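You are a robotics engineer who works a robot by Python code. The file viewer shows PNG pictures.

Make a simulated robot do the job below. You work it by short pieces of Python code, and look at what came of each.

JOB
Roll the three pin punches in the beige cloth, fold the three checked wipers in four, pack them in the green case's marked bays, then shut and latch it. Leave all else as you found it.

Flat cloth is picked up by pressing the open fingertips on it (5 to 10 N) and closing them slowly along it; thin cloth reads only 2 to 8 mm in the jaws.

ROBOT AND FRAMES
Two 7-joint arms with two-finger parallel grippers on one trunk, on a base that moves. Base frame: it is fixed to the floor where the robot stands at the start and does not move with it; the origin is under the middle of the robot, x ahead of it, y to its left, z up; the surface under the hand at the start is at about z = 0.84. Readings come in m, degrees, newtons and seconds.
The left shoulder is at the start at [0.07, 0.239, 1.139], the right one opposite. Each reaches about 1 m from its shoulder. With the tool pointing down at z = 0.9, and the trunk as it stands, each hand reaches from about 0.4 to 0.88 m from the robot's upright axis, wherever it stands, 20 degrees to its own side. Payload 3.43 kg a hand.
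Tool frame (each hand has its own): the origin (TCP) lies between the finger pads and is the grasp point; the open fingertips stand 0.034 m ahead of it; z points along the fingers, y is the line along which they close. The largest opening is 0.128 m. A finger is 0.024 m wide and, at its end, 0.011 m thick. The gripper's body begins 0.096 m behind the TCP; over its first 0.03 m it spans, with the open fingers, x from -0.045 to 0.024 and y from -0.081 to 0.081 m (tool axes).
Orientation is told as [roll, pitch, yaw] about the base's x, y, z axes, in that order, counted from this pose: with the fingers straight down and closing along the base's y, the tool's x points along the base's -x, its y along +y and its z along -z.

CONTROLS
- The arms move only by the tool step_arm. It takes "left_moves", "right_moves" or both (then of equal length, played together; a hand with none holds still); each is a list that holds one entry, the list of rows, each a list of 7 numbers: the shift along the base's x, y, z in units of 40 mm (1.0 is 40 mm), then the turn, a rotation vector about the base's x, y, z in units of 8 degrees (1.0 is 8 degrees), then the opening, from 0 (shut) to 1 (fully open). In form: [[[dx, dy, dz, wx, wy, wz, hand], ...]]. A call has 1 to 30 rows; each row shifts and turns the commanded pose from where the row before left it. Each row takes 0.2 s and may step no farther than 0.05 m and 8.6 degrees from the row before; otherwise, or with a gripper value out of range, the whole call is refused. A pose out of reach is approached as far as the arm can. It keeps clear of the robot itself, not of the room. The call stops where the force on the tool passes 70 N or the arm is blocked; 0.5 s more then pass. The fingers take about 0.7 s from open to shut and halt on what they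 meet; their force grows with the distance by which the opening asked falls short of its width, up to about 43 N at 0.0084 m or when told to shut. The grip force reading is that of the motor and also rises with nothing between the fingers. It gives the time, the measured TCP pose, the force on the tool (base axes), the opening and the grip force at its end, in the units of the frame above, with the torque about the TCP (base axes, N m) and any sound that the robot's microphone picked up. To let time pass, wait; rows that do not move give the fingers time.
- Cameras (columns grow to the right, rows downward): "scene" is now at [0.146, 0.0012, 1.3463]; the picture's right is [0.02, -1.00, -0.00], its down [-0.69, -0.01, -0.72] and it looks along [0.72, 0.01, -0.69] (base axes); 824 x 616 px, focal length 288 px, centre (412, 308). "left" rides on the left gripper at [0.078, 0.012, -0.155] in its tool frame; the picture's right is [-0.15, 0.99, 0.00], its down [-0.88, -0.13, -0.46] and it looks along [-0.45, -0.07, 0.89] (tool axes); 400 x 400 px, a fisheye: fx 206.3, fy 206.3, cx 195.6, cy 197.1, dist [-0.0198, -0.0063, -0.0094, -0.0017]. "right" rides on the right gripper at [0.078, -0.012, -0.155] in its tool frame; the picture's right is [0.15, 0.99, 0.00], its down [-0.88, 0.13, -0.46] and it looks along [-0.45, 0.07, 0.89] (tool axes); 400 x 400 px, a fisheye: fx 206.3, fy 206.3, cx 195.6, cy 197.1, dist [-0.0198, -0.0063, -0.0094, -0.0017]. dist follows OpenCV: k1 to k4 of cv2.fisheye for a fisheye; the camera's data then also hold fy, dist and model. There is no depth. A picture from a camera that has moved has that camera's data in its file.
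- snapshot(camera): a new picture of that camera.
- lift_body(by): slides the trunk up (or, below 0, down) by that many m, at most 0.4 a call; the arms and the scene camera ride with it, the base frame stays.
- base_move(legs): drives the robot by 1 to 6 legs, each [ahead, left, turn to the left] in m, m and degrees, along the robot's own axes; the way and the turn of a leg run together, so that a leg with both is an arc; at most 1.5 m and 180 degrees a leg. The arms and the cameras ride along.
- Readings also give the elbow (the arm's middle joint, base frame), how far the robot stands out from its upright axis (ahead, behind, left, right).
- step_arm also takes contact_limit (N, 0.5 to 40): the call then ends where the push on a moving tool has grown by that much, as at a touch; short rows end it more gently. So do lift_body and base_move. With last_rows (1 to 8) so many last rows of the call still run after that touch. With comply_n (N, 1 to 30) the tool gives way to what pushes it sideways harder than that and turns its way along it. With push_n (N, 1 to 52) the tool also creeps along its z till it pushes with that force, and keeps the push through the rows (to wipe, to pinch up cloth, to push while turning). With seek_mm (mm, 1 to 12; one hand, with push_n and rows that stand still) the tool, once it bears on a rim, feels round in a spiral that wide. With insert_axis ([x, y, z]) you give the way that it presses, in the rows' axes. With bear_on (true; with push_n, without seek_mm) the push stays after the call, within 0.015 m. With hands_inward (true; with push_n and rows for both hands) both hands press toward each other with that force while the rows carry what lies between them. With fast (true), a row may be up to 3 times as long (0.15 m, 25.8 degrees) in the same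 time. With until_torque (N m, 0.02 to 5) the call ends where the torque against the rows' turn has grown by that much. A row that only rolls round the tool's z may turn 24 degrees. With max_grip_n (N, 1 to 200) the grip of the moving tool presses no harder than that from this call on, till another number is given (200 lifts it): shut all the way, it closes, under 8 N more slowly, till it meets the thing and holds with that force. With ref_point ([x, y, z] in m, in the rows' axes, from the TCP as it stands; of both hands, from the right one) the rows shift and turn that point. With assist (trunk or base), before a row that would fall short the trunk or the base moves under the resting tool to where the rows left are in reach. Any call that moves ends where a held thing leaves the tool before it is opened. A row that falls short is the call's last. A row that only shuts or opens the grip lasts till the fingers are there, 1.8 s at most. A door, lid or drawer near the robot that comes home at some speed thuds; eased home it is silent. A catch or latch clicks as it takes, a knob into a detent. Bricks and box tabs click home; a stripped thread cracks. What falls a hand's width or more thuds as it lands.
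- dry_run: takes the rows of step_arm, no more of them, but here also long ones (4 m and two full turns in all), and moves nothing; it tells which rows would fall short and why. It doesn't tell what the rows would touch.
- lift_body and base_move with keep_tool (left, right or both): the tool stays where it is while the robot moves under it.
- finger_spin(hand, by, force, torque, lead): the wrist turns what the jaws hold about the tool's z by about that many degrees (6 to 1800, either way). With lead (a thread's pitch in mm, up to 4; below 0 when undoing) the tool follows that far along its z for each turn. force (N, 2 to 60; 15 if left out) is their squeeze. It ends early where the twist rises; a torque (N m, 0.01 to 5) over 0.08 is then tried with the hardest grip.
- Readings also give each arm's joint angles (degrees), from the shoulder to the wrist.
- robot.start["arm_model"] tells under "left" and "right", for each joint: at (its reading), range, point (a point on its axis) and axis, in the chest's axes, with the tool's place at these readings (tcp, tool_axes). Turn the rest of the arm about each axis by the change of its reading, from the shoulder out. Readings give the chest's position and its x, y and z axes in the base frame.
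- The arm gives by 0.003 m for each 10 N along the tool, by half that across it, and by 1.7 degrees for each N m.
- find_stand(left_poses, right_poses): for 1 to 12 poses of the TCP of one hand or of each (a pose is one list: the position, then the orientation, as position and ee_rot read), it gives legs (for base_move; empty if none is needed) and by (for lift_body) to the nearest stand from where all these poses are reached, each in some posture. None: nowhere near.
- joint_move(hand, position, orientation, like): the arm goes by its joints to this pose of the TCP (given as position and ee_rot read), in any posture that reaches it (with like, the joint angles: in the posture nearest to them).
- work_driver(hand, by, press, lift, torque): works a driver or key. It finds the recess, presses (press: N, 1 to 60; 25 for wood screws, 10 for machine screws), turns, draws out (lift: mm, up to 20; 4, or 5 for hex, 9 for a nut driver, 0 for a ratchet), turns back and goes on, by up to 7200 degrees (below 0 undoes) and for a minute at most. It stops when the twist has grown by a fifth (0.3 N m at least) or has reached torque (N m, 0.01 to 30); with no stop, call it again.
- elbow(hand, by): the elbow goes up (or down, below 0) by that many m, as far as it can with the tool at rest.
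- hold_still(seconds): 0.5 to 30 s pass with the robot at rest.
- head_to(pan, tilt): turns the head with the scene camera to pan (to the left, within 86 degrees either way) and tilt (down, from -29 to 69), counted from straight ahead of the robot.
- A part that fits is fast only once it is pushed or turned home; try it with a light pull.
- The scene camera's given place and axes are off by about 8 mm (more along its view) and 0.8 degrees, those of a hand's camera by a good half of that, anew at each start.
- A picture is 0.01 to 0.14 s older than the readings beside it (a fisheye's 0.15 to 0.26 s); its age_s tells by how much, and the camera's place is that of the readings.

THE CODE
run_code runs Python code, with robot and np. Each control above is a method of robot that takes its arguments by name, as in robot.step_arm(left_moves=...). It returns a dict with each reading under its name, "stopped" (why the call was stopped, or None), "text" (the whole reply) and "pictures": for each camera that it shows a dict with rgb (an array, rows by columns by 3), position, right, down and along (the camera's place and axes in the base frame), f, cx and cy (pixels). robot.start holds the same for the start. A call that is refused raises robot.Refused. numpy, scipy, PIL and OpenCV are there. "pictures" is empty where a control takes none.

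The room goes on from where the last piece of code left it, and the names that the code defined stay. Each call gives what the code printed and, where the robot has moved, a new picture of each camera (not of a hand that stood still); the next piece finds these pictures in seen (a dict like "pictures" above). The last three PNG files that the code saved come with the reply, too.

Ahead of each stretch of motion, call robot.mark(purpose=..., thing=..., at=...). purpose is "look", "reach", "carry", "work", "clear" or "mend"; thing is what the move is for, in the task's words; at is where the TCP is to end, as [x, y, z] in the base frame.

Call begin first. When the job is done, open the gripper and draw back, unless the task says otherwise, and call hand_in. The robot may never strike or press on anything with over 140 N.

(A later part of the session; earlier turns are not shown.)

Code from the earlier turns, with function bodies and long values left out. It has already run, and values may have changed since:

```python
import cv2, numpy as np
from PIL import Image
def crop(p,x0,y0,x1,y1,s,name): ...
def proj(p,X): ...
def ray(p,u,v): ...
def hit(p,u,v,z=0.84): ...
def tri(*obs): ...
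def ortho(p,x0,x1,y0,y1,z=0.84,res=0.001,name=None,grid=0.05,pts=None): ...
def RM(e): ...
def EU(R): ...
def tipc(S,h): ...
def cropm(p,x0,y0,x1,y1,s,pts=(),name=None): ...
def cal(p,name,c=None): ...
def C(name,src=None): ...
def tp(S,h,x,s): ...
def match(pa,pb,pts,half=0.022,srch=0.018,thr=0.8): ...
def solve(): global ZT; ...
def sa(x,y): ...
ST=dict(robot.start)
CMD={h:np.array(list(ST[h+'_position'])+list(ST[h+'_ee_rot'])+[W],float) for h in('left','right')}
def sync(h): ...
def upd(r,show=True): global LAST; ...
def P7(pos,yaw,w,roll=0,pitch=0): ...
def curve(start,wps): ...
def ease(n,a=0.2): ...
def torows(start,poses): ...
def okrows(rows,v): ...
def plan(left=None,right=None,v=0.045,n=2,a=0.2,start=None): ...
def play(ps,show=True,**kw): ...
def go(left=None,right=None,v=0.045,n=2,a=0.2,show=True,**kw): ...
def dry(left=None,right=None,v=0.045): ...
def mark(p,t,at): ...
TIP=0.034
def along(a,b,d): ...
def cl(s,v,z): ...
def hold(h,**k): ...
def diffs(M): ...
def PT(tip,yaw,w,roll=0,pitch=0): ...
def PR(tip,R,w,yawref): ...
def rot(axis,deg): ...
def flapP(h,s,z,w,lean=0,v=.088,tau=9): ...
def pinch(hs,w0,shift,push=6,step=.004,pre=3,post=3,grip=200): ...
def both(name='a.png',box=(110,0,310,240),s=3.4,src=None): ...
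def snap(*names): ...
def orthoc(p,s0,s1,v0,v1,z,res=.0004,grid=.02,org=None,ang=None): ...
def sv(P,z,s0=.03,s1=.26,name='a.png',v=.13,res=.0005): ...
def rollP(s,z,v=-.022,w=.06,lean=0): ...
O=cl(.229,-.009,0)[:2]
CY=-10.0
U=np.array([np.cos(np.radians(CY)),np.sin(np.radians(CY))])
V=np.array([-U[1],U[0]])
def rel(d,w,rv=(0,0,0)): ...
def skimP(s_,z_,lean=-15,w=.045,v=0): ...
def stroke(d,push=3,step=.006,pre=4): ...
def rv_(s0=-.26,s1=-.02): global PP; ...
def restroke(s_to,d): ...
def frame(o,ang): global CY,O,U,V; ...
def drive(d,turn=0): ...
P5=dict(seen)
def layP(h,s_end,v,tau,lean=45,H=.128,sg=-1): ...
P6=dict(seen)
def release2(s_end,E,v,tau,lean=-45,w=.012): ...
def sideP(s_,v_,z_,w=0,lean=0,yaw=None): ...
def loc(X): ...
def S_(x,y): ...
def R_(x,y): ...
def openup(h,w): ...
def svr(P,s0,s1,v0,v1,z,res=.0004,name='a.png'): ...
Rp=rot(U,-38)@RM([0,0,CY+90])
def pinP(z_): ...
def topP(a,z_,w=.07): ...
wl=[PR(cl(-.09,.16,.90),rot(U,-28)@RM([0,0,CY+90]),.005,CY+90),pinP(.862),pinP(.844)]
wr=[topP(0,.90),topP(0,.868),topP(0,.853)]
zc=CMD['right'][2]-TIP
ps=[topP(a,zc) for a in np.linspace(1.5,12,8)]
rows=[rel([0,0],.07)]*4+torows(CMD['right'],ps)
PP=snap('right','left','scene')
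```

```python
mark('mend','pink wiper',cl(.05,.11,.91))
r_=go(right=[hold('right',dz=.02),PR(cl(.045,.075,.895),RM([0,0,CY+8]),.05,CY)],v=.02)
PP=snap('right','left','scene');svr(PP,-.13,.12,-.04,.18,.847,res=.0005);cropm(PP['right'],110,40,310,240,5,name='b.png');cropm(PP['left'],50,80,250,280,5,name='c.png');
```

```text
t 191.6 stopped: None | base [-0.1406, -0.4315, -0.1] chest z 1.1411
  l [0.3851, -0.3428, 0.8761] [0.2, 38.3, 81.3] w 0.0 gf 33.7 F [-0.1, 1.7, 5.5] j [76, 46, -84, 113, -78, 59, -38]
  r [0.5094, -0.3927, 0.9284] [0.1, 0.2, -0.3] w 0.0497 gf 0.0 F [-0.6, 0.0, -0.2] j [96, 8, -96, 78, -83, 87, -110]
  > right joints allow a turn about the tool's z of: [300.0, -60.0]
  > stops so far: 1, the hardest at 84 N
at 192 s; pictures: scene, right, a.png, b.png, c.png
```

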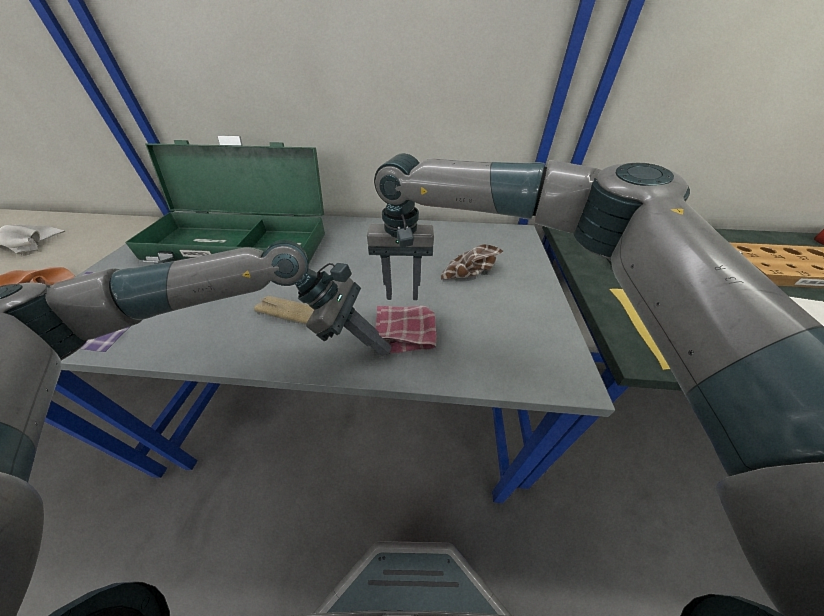

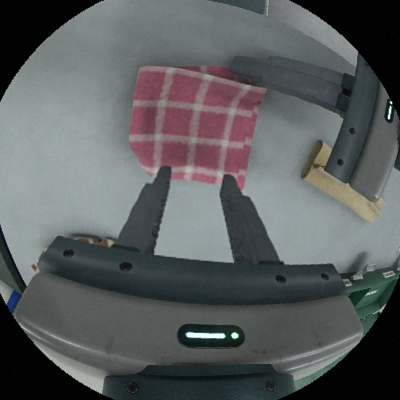

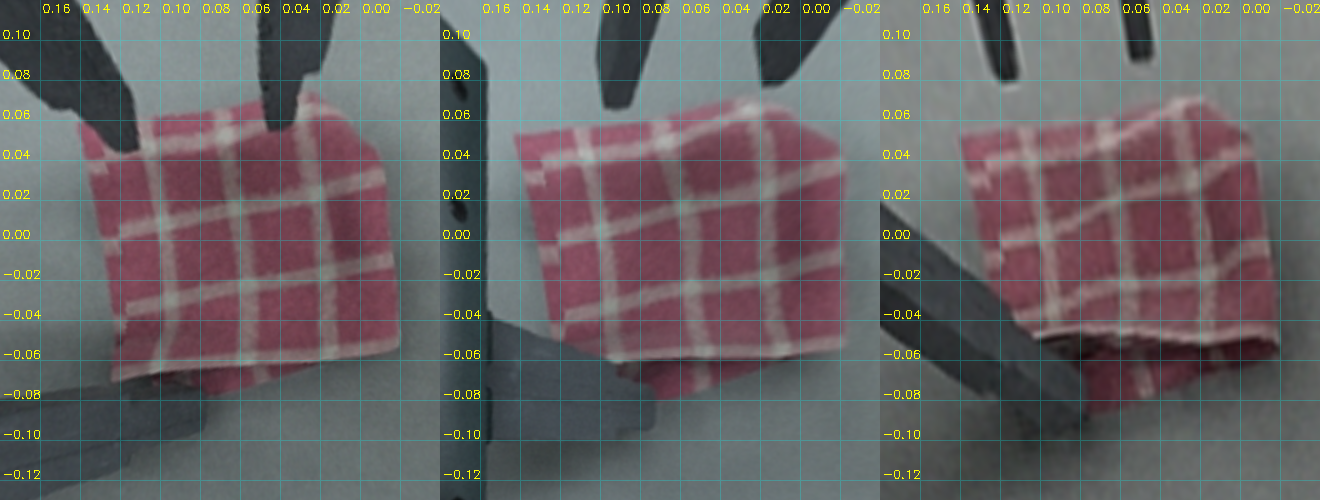

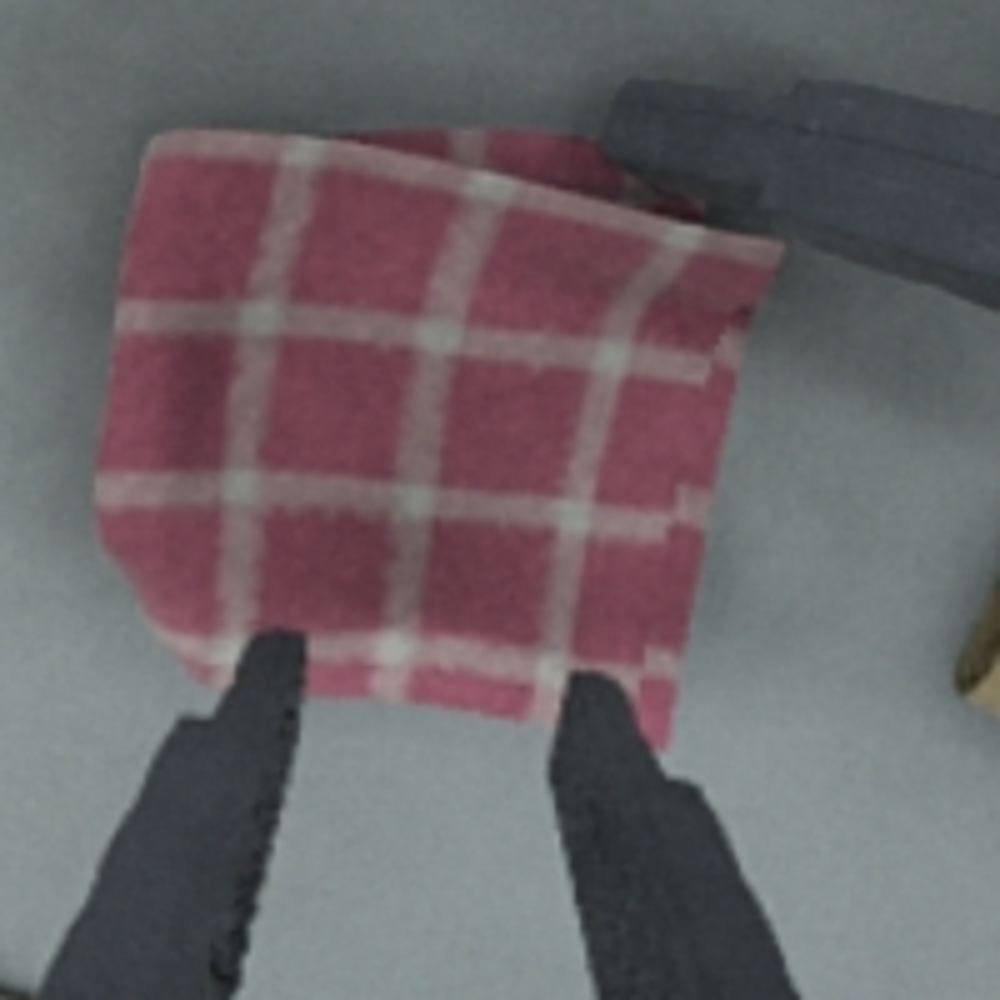

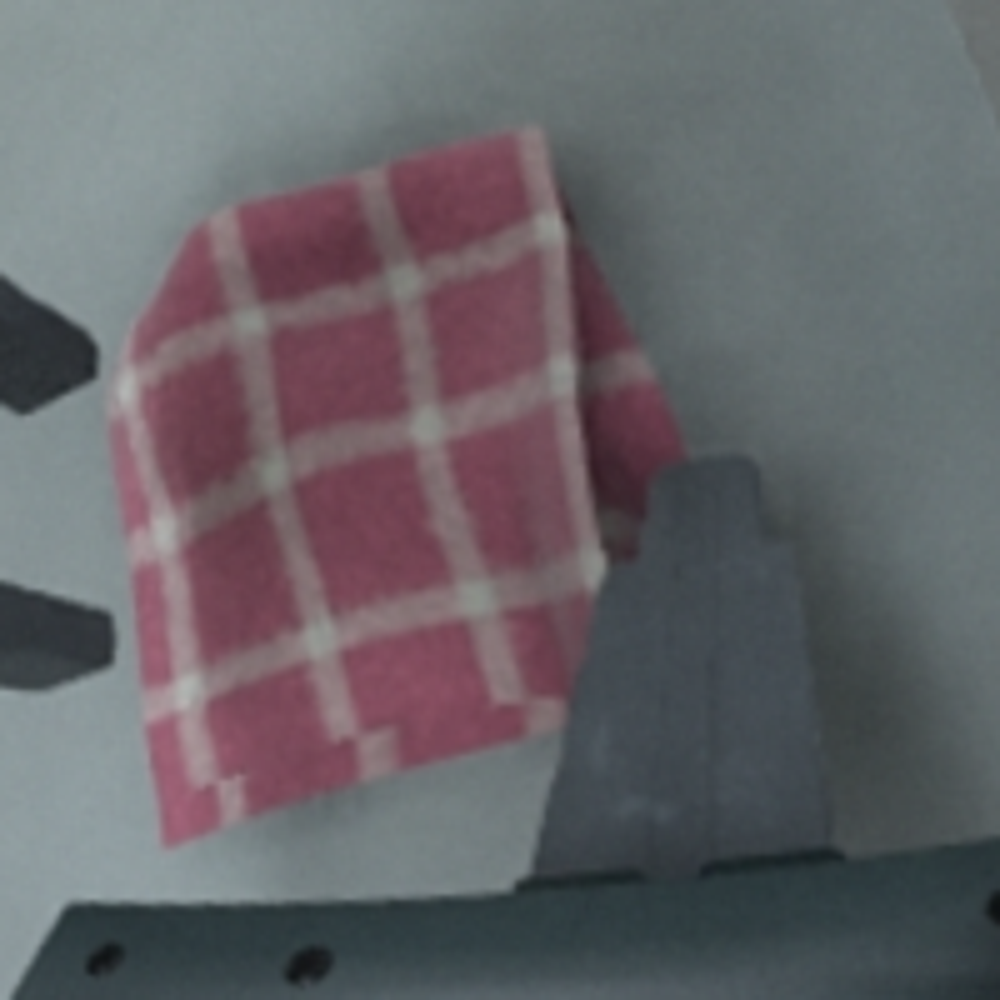

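```python
mark('clear','pink wiper',cl(-.05,.19,.93))
r_=go(left=[PR(cl(-.095,.10,.862)+Rp[:,0]*.012,Rp,0,CY+90),PR(cl(-.07,.17,.895),rot(U,-20)@RM([0,0,CY+90]),.02,CY+90),PR(cl(-.01,.23,.90),rot(U,-8)@RM([0,0,CY+90]),.03,CY+90)],v=.025)
PP=snap('right','left','scene');svr(PP,-.13,.12,-.04,.18,.847,res=.0005);cropm(PP['right'],110,40,310,240,5,name='b.png');cropm(PP['scene'],350,280,460,370,9,name='c.png');
```

```text
t 194.9 stopped: None | base [-0.1406, -0.4315, -0.1] chest z 1.1405
  l [0.4783, -0.2266, 0.931] [0.0, 8.2, 81.7] w 0.0299 gf 0.1 F [0.2, -0.4, -0.1] j [92, 42, -89, 99, -83, 86, -41]
  r [0.5098, -0.3928, 0.9283] [0.1, 0.1, -0.3] w 0.0497 gf 0.0 F [-0.1, -0.4, 0.0] j [96, 8, -96, 78, -83, 86, -110]
  > left joints allow a turn about the tool's z of: [130.0, -210.0]
  > stops so far: 1, the hardest at 84 N
at 195 s; pictures: scene, left, a.png, b.png, c.png
```

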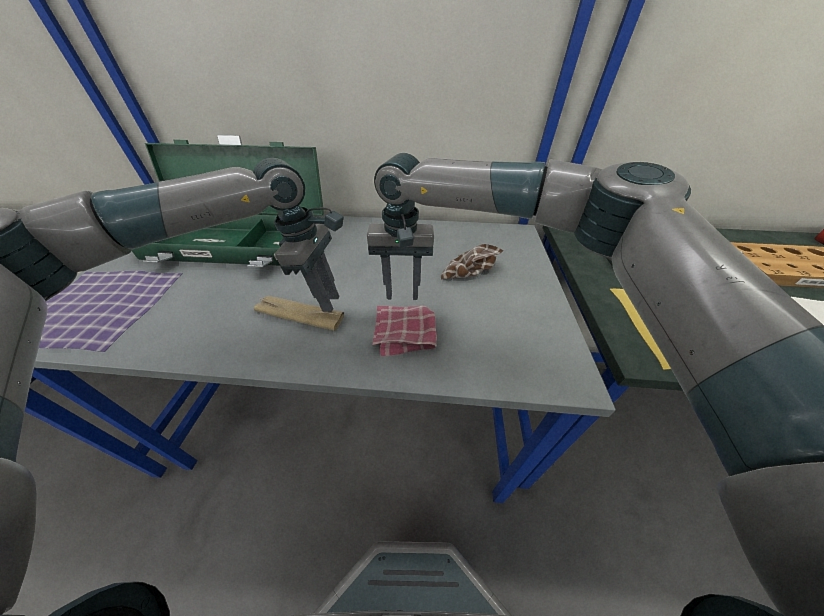

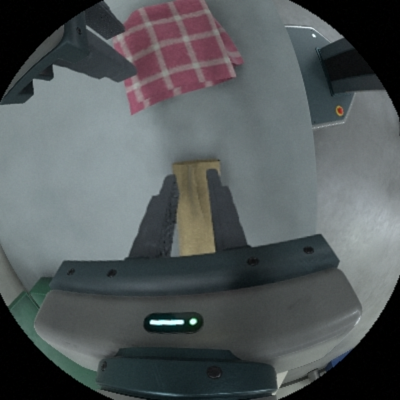

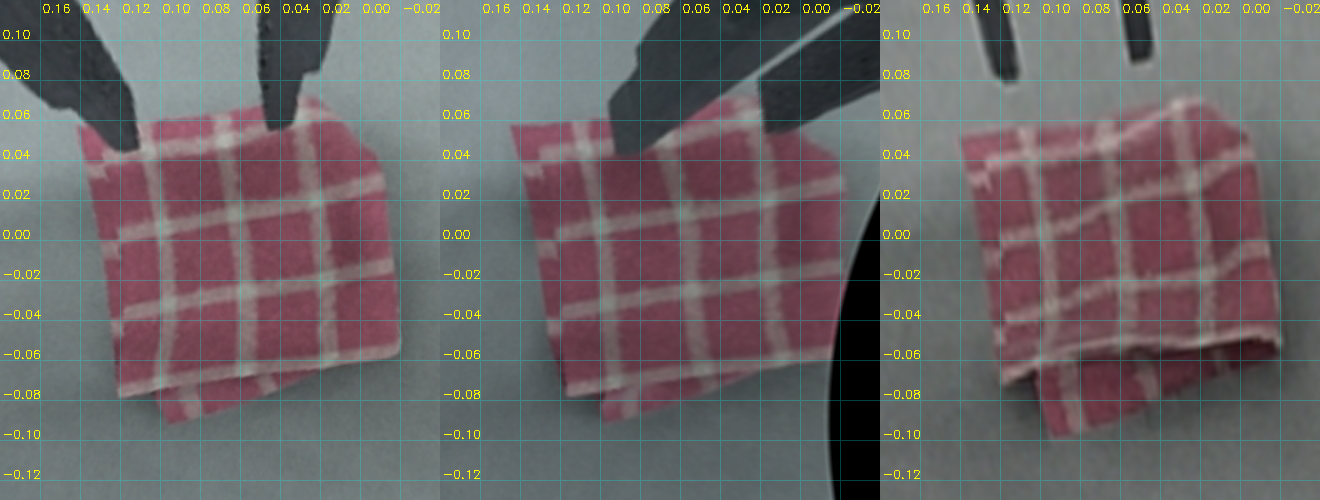

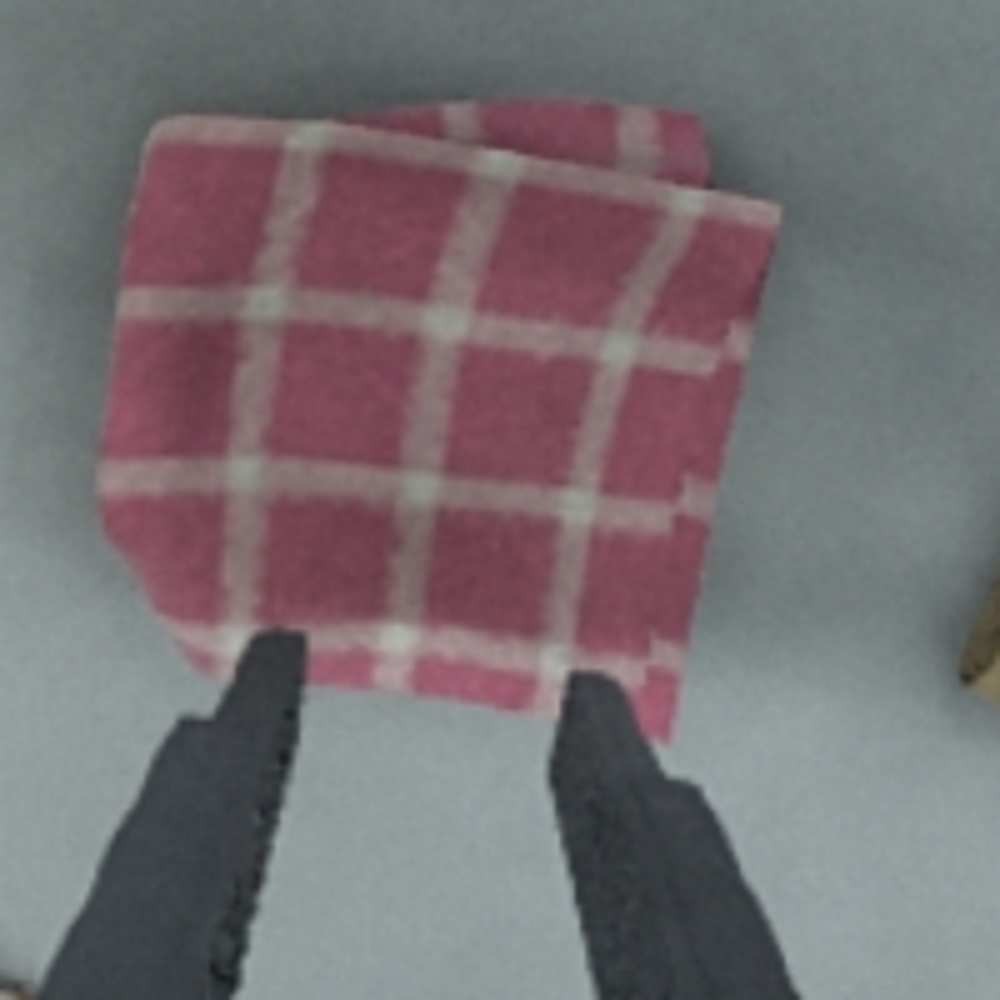

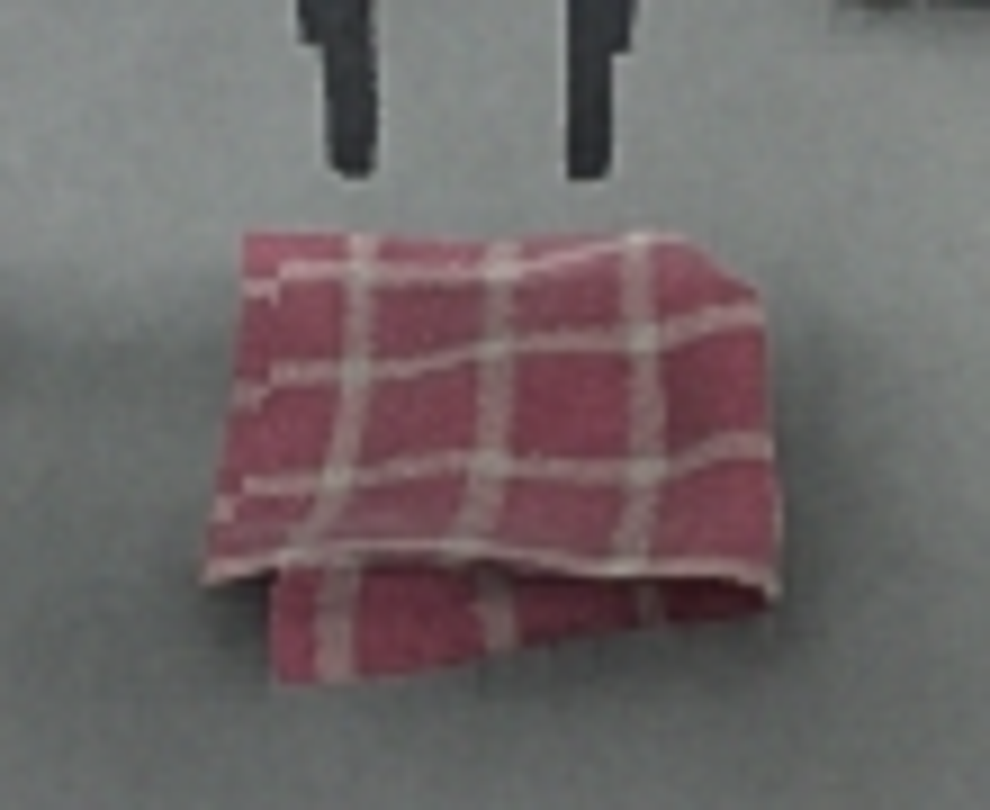

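```python
cropm(P6['right'],220,75,330,220,7,name='a.png');cropm(P6['left'],50,0,170,100,9,name='b.png');cropm(P5['right'],315,105,395,245,7,name='c.png');
```

```text
at 195 s; pictures: a.png, b.png, c.png
```

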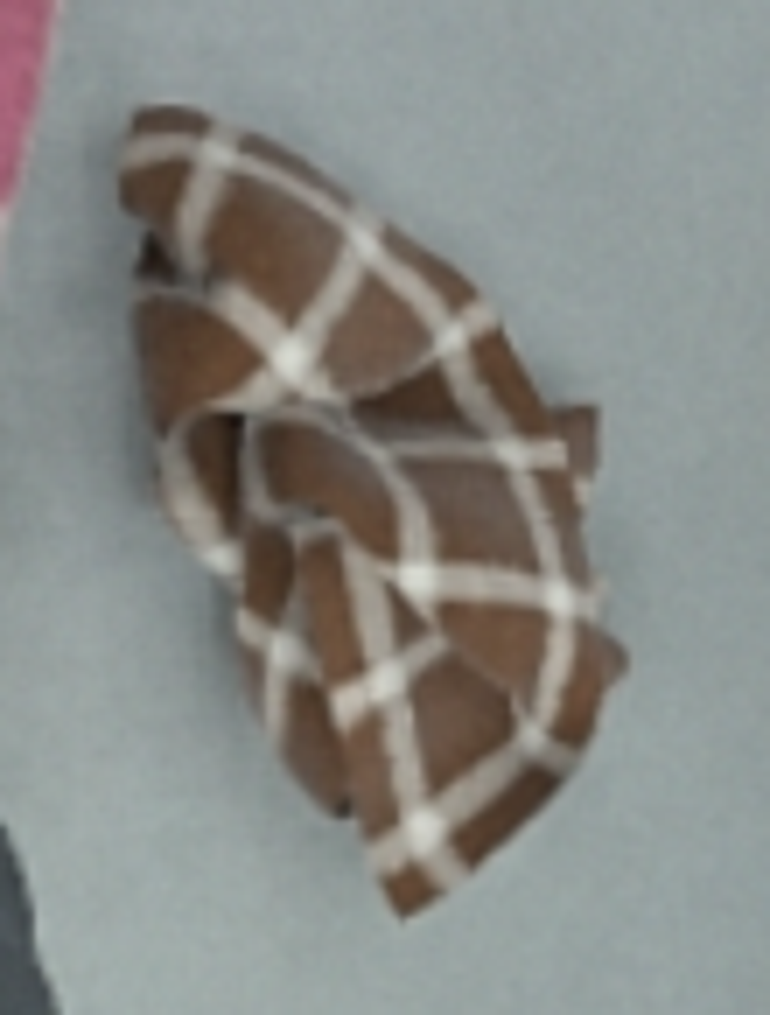

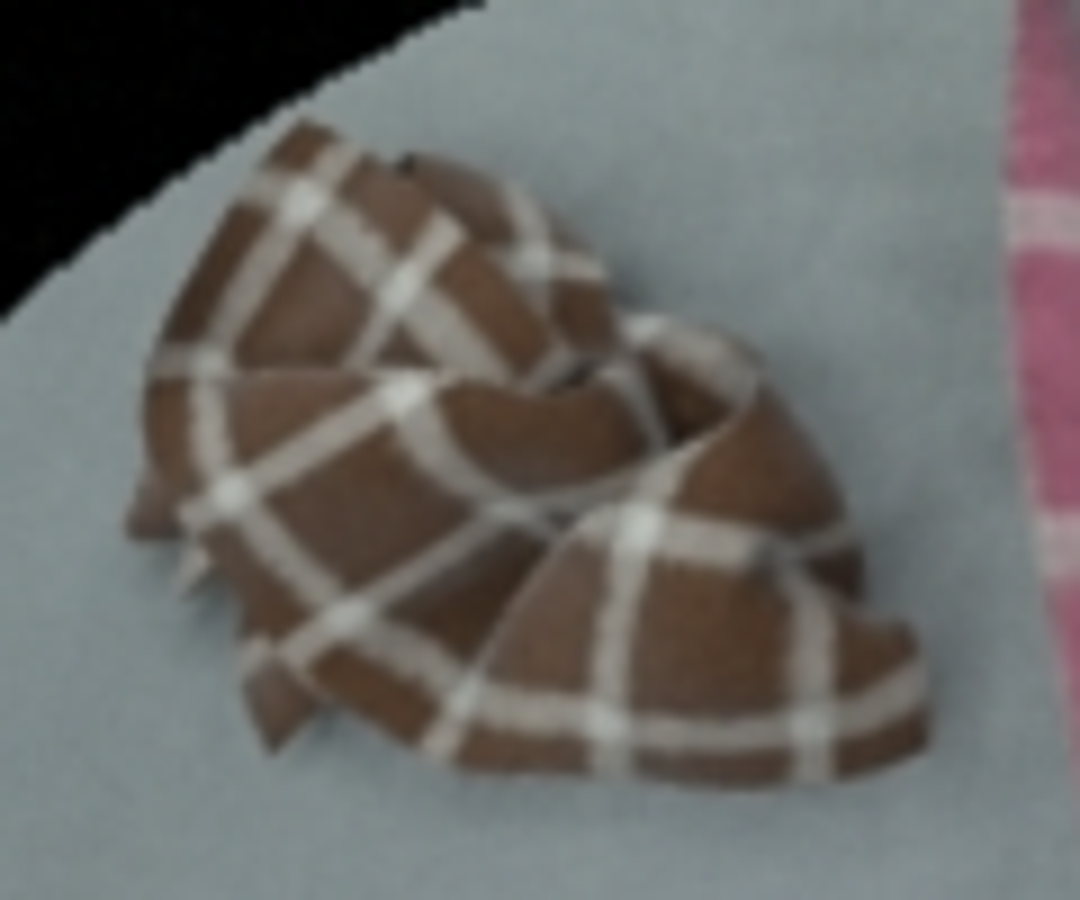

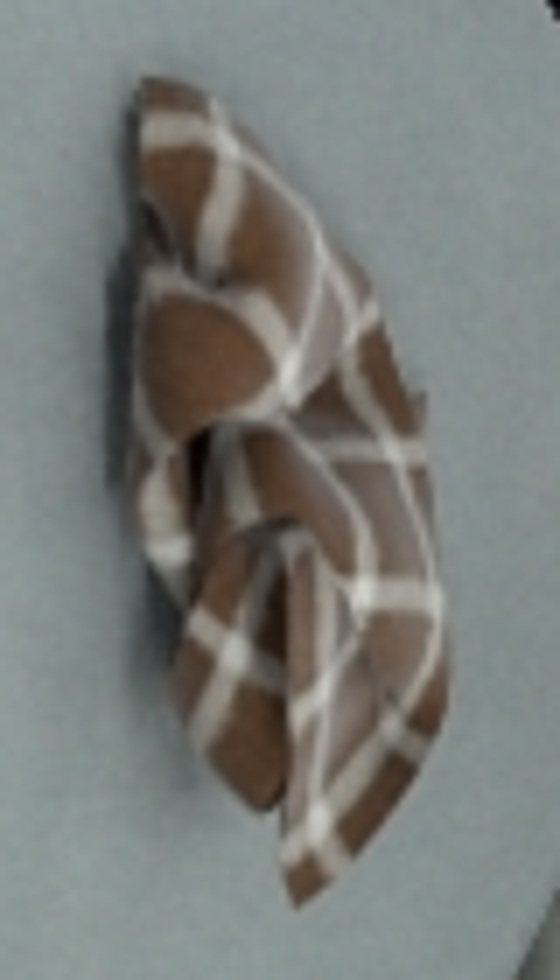

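```python
ra,lb,rc5=C('right',P6),C('left',P6),C('right',P5)
def A_(x,y): return (ra,220+x/7-.5,75+y/7-.5)
def B_(x,y): return (lb,50+x/9-.5,y/9-.5)
def C_(x,y): return (rc5,315+x/7-.5,105+y/7-.5)
pts={'cornerA':[A_(403,920),B_(305,115),C_(297,908)],'x1':[A_(425,835),B_(303,205),C_(318,826)],'x2':[A_(532,742),B_(208,362),C_(392,727)],
'x3':[A_(560,600),B_(232,497),C_(435,596)],'x4':[A_(515,452),B_(348,617),C_(400,452)],'x5':[A_(452,342),B_(462,705),C_(352,335)],'x6':[A_(365,243),B_(608,722),C_(322,250)],'x7':[A_(217,155),B_(815,727),C_(228,143)],
'cornerB':[A_(135,108),B_(927,745),C_(142,78)],'B side':[A_(122,160),B_(922,675),C_(142,128)],'B side2':[A_(125,205),B_(905,625),C_(145,200)],
'A2':[A_(385,678),B_(402,285),C_(325,692)],'A side':[A_(335,712),B_(450,222),C_(292,725)],'in6':[A_(290,362),B_(638,525),C_(290,388)],'in3':[A_(417,578),B_(405,395),C_(363,592)],
'under':[A_(340,815),B_(410,160),C_(265,810)],'under x':[A_(285,652),B_(535,258),C_(233,658)],'tipC':[A_(598,408),B_(272,752)],'tipD':[A_(628,660),B_(128,535)],'x1e':[A_(460,885),B_(243,182),C_(338,868)],'x7e':[A_(228,125),B_(812,780),C_(212,102)],'x6e':[A_(378,222),B_(612,778)]}
BP={}
for n,o in pts.items():
    X,e=tri(*o);BP[n]=X;print(n,np.round(X-[0,0,.84],4),np.round(max(e),4))
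Image.fromarray(np.hstack([ortho(q,.58,.82,-.75,-.45,.85,.0004,grid=.02,pts=list(BP.values())) for q in(ra,lb)])).save('a.png')
```

```text
cornerA [ 0.7101 -0.6744  0.0571] 0.001
x1 [ 0.7175 -0.6571  0.0467] 0.0017
x2 [ 0.7465 -0.6359  0.0388] 0.0009
x3 [ 0.7473 -0.5998  0.0395] 0.0006
x4 [ 0.7403 -0.5694  0.0192] 0.0011
x5 [ 0.7299 -0.5456  0.0013] 0.0012
x6 [ 0.6996 -0.5245  0.0137] 0.0018
x7 [ 0.6642 -0.5069  0.0119] 0.0008
cornerB [ 0.6483 -0.4973 -0.0024] 0.0012
B side [ 0.6442 -0.5094  0.0041] 0.0007
B side2 [ 0.6444 -0.5215  0.0067] 0.0031
A2 [ 0.7012 -0.6198  0.0471] 0.0018
A side [ 0.6889 -0.6267  0.05  ] 0.0015
in6 [ 0.6777 -0.5535  0.0309] 0.0029
in3 [ 0.7066 -0.5961  0.0454] 0.0013
under [ 0.6956 -0.6528  0.0449] 0.0011
under x [ 0.6821 -0.6199  0.0298] 0.0015
tipC [ 0.7744 -0.5579 -0.0011] 0.0002
tipD [ 0.7868 -0.6216  0.013 ] 0.0003
x1e [ 0.7253 -0.6668  0.0543] 0.0009
x7e [ 0.6703 -0.4991 -0.0014] 0.0007
x6e [ 0.7096 -0.5179 -0.0067] 0.0008
at 195 s; pictures: a.png
```

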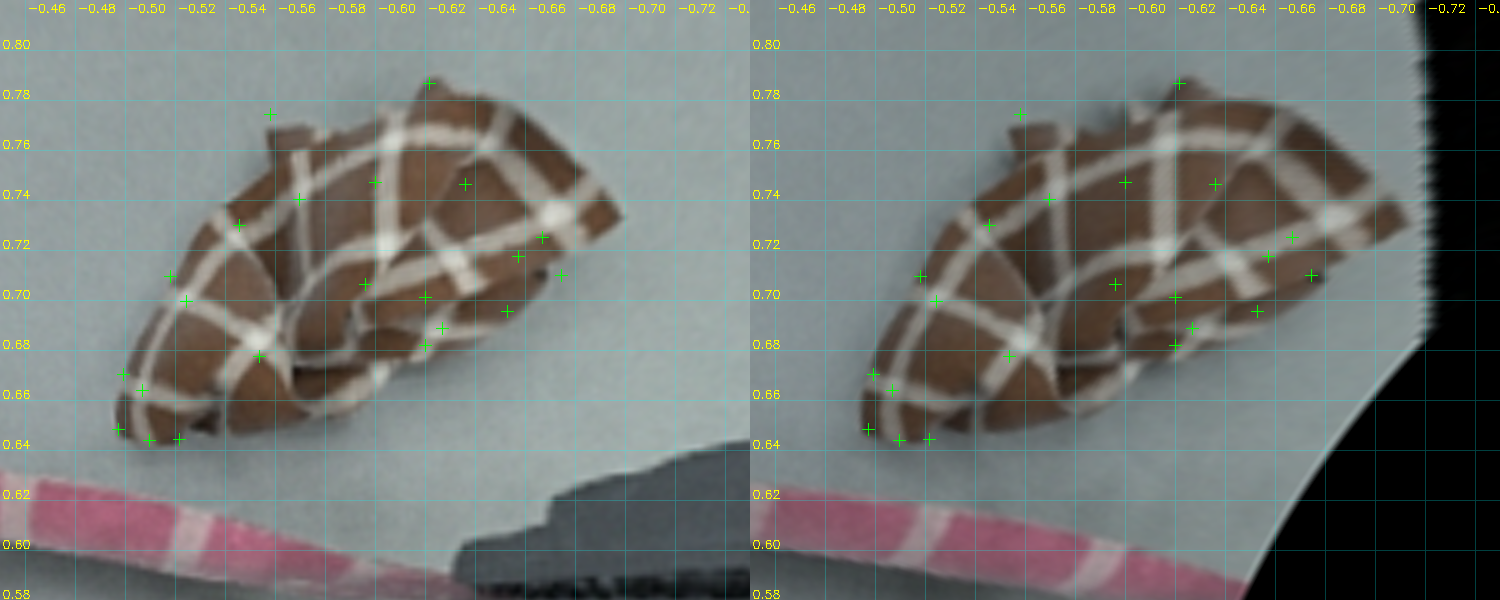

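```python
db=np.array([-.05,-.62,0])-np.array([*ST['robot x, y, heading'][:2],0]);print(db)
hb=np.array([np.cos(np.radians(71)),np.sin(np.radians(71))])
gAc=np.array([.7101,-.6744])+hb*.006
gBc=np.array([.652,-.505])
def tiltP(tip,yaw,w,axis=None,deg=0):
    R=RM([0,0,yaw]) if axis is None else rot(axis,deg)@RM([0,0,yaw])
    return PR(tip,R,w,yaw)
tg=dict(left=tiltP([gBc[0]-.01,gBc[1]+.02,.925],161,.04),right=tiltP([gAc[0]-.01,gAc[1]-.015,.945],-109,.045))
for h in tg: tg[h][:3]-=db
d=dry(left=[tg['left']],right=[tg['right']])
if 'every row' in d['text']:
    mark('reach','brown wiper',[*gAc,.91])
    go(left=[tg['left']],right=[tg['right']],show=False)
    drive(db)
```

```text
[ 0.0906 -0.1885  0.    ]
every row is in reach
t 200.0 stopped: None | base [-0.05, -0.6198, -0.1] chest z 1.1408
  l [0.6445, -0.4897, 0.9567] [-0.3, -0.2, 161.1] w 0.0389 gf 0.1 F [-0.1, -0.8, 0.6] j [97, 25, -93, 81, -84, 91, 37]
  r [0.7047, -0.6885, 0.9775] [0.1, 0.5, -109.1] w 0.0436 gf 0.0 F [0.3, -0.2, -0.1] j [100, 11, -98, 59, -79, 90, -24]
  > stops so far: 1, the hardest at 84 N
at 200 s; pictures: scene, right, left
```

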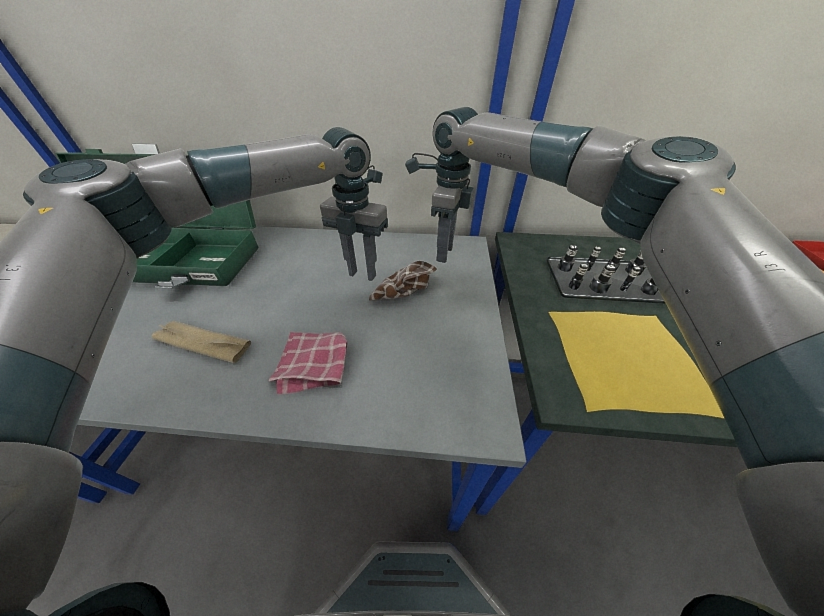

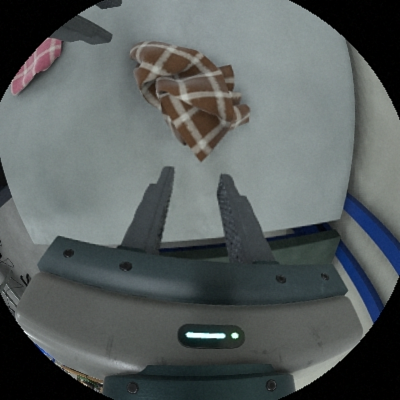

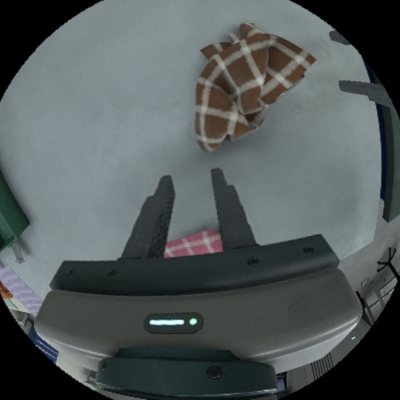

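```python
P7_=snap('left','right','scene');l7,r7,s7=[C(n,P7_) for n in('left','right','scene')]
cropm(r7,120,30,270,180,6,[BP[k] for k in('cornerA','x1','under','x1e','A2','cornerB')],name='a.png')
cropm(l7,180,10,330,165,6,[BP[k] for k in('cornerA','x1','under','cornerB','x7','B side','B side2','x7e','x6')],name='b.png')
cropm(s7,355,245,450,315,11,[BP[k] for k in('cornerA','under','cornerB','x7','B side2')],name='c.png');
```

```text
at 200 s; pictures: a.png, b.png, c.png
```

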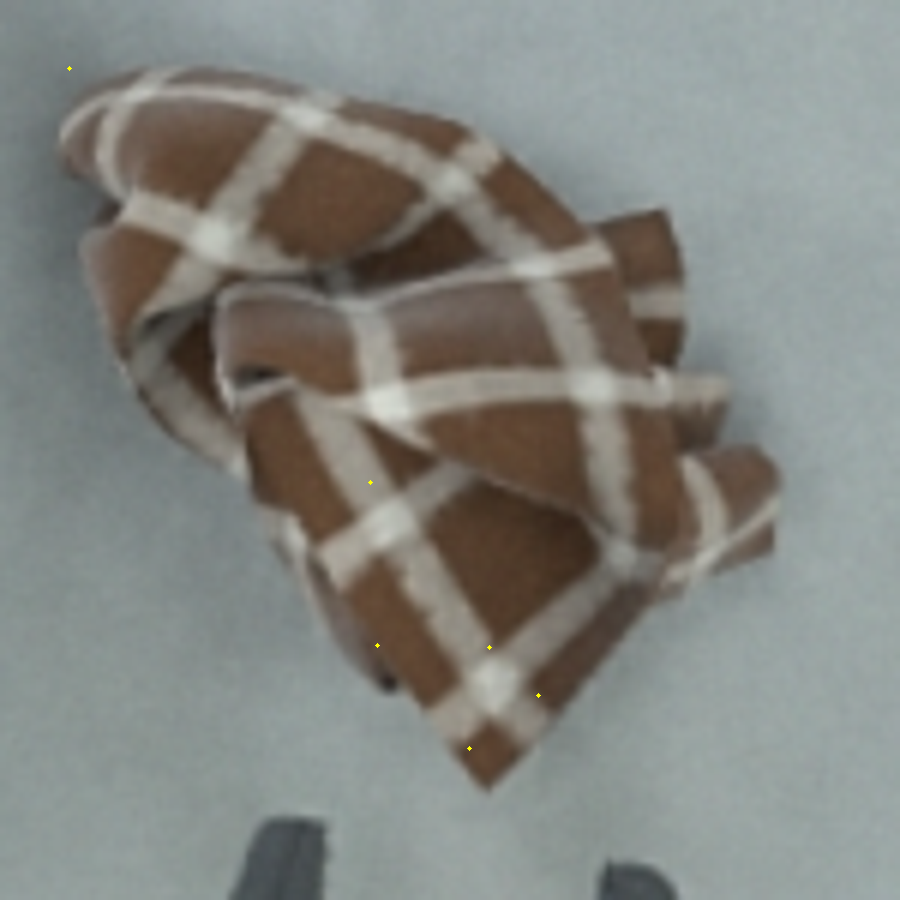

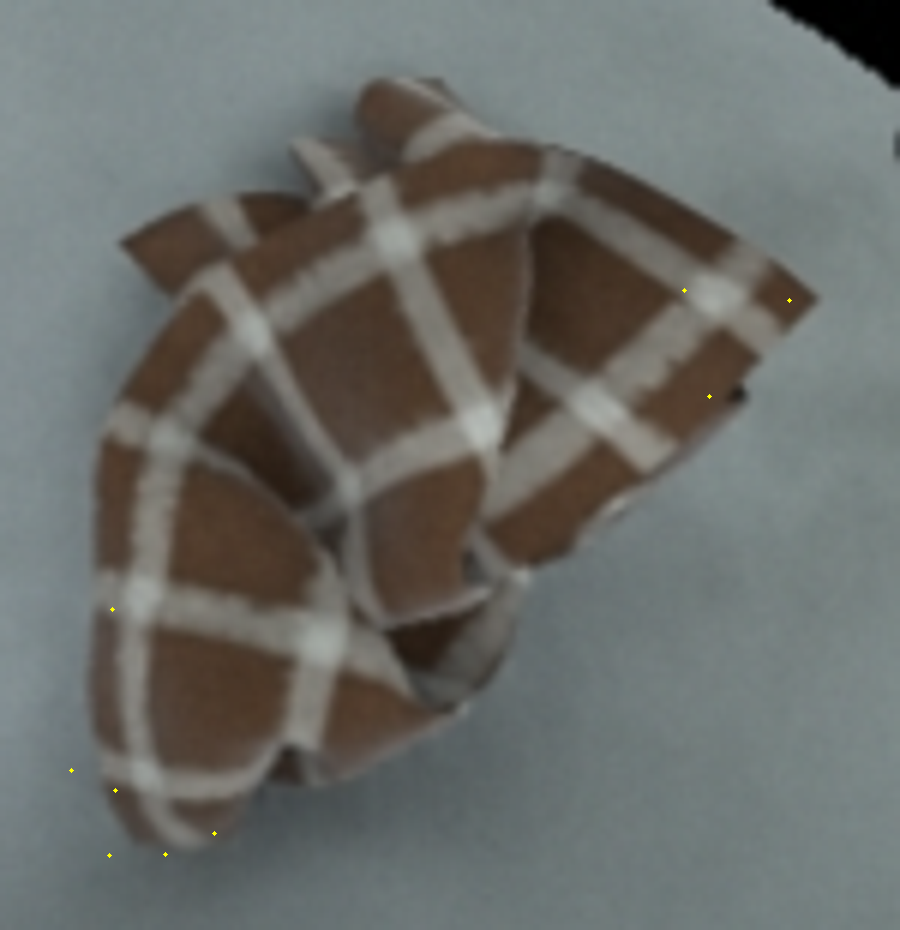

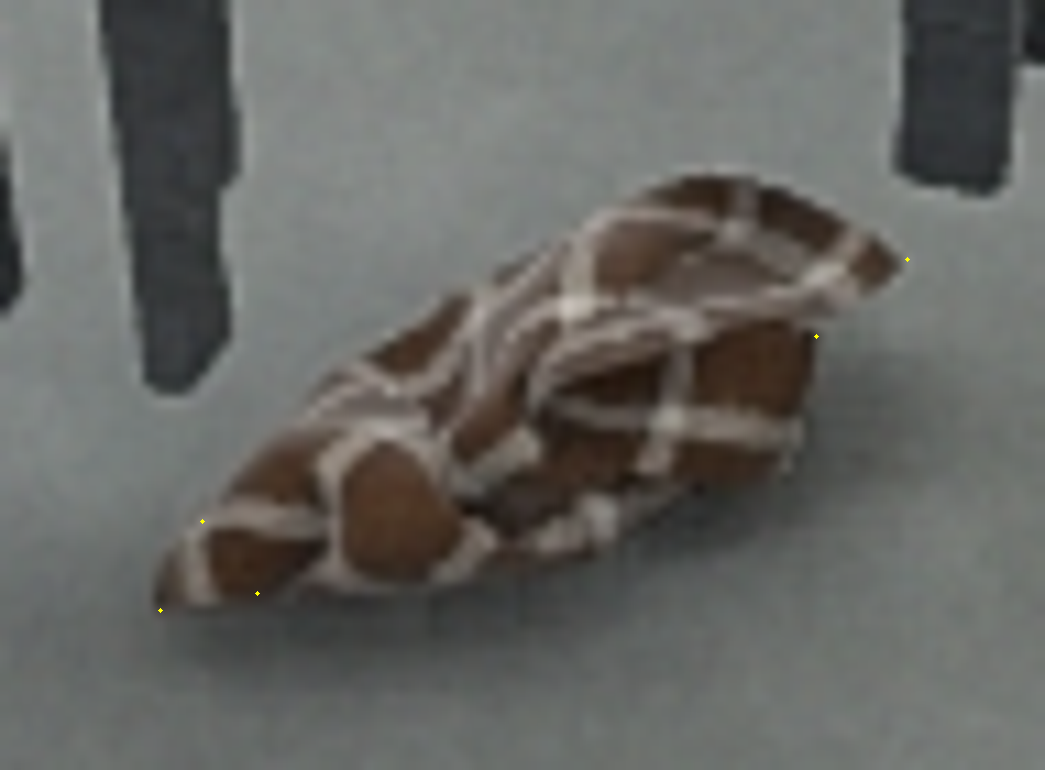

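```python
def A_(x,y): return (r7,120+x/6-.5,30+y/6-.5)
def B_(x,y): return (l7,180+x/6-.5,10+y/6-.5)
def C_(x,y): return (s7,355+x/11-.5,245+y/11-.5)
pts={'cornerA':[A_(490,793),B_(820,298),C_(903,262)],'x1':[A_(497,685),B_(715,295),C_(828,277)],'x2':[A_(620,555),B_(550,195),C_(738,228)],'A2':[A_(392,527),B_(597,408)],
'under':[A_(385,690),B_(745,397),C_(812,335)],'x3':[A_(595,387),B_(395,240)],'x6':[A_(308,118),B_(143,597)],'x7':[A_(140,92),B_(145,775),C_(200,525)],'in6':[A_(213,242),B_(325,640)],
'Bside':[A_(63,138),B_(185,845),C_(205,597)],'Bnotch':[A_(130,195),B_(280,745)],'x7e':[A_(170,68),B_(105,765)]}
for n,o in pts.items():
    X,e=tri(*o);BP[n]=X;print(n,np.round(X-[0,0,.84],4),np.round(max(e),4))
print('B tip on table',hit(s7,*C_(162,605)[1:],.841),hit(l7,*B_(140,842)[1:],.845))
Image.fromarray(np.hstack([ortho(q,.6,.72,-.58,-.46,.848,.0002,grid=.01,pts=[BP[k] for k in('x7','Bside','Bnotch','x7e','x6')]) for q in(l7,r7)])).save('a.png')
```

```text
cornerA [ 0.7103 -0.6788  0.0591] 0.0062
x1 [ 0.7159 -0.6607  0.0493] 0.0051
x2 [ 0.7451 -0.6396  0.0422] 0.0053
A2 [ 0.7015 -0.63    0.039 ] 0.0014
under [ 0.6942 -0.6571  0.0486] 0.0058
x3 [ 0.7471 -0.6086  0.0356] 0.0012
x6 [ 0.7    -0.5313  0.0061] 0.0013
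x7 [ 0.6647 -0.5113  0.0092] 0.0054
in6 [ 0.6769 -0.5602  0.0249] 0.0008
Bside [ 0.6446 -0.5137  0.0037] 0.005
Bnotch [ 0.6602 -0.5427  0.0197] 0.0011
x7e [ 0.6701 -0.5064 -0.0007] 0.002
B tip on table [ 0.64635595 -0.49817957  0.841     ] [ 0.64972236 -0.50566699  0.845     ]
at 200 s; pictures: a.png
```

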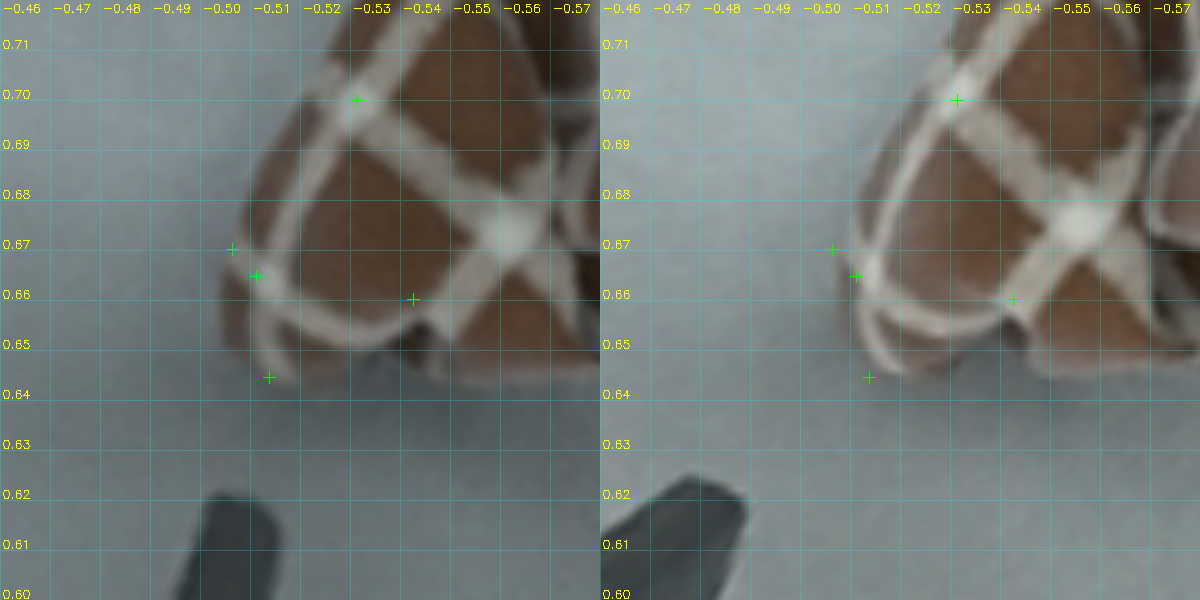

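```python
cA,e=tri(A_(490,793),B_(820,298));x1,_=tri(A_(497,685),B_(715,295));un,_=tri(A_(385,690),B_(745,397));print(cA,e,x1,un)
bis=(x1-cA)[:2];bis/=np.linalg.norm(bis);print('bisector',np.degrees(np.arctan2(bis[1],bis[0])))
gAc=cA[:2]+hb*.008;zA=x1[2]-.016
gBc=np.array([.650,-.514])
go(left=[tiltP([*gBc,.875],165,.034),tiltP([*gBc,.8445],165,.034)],right=[tiltP([*gAc,.91],-109,.052),tiltP([*gAc,zA],-109,.052)],v=.018)
PP=snap('left','right');both(src=PP,box=(120,80,280,240),s=4.5)
```

```text
[ 0.71071348 -0.68547986  0.89260169] [0.0016425689471144579, 0.0016425689471142853] [ 0.71635388 -0.6658389   0.88298628] [ 0.69389473 -0.66288071  0.88143575]
bisector 73.97721761839048
t 202.4 stopped: None | base [-0.05, -0.6197, -0.1] chest z 1.1408
  l [0.649, -0.51, 0.8791] [0.4, 0.1, 165.0] w 0.036 gf 0.4 F [0.0, 0.0, 0.2] j [91, 22, -95, 79, -88, 85, 41]
  r [0.7123, -0.6748, 0.9016] [0.3, -0.3, -109.1] w 0.0508 gf 0.0 F [-0.1, -0.1, 0.7] j [94, 9, -100, 56, -82, 85, -25]
  > left joints allow a turn about the tool's z of: [210.0, -130.0]
  > right joints allow a turn about the tool's z of: [200.0, -140.0]
  > stops so far: 1, the hardest at 84 N
  ! left off by [-0.001   0.004   0.0006] 0.4
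  ! right off by [-0.001   0.0031  0.0006] 0.4
at 202 s; pictures: scene, right, left, a.png
```

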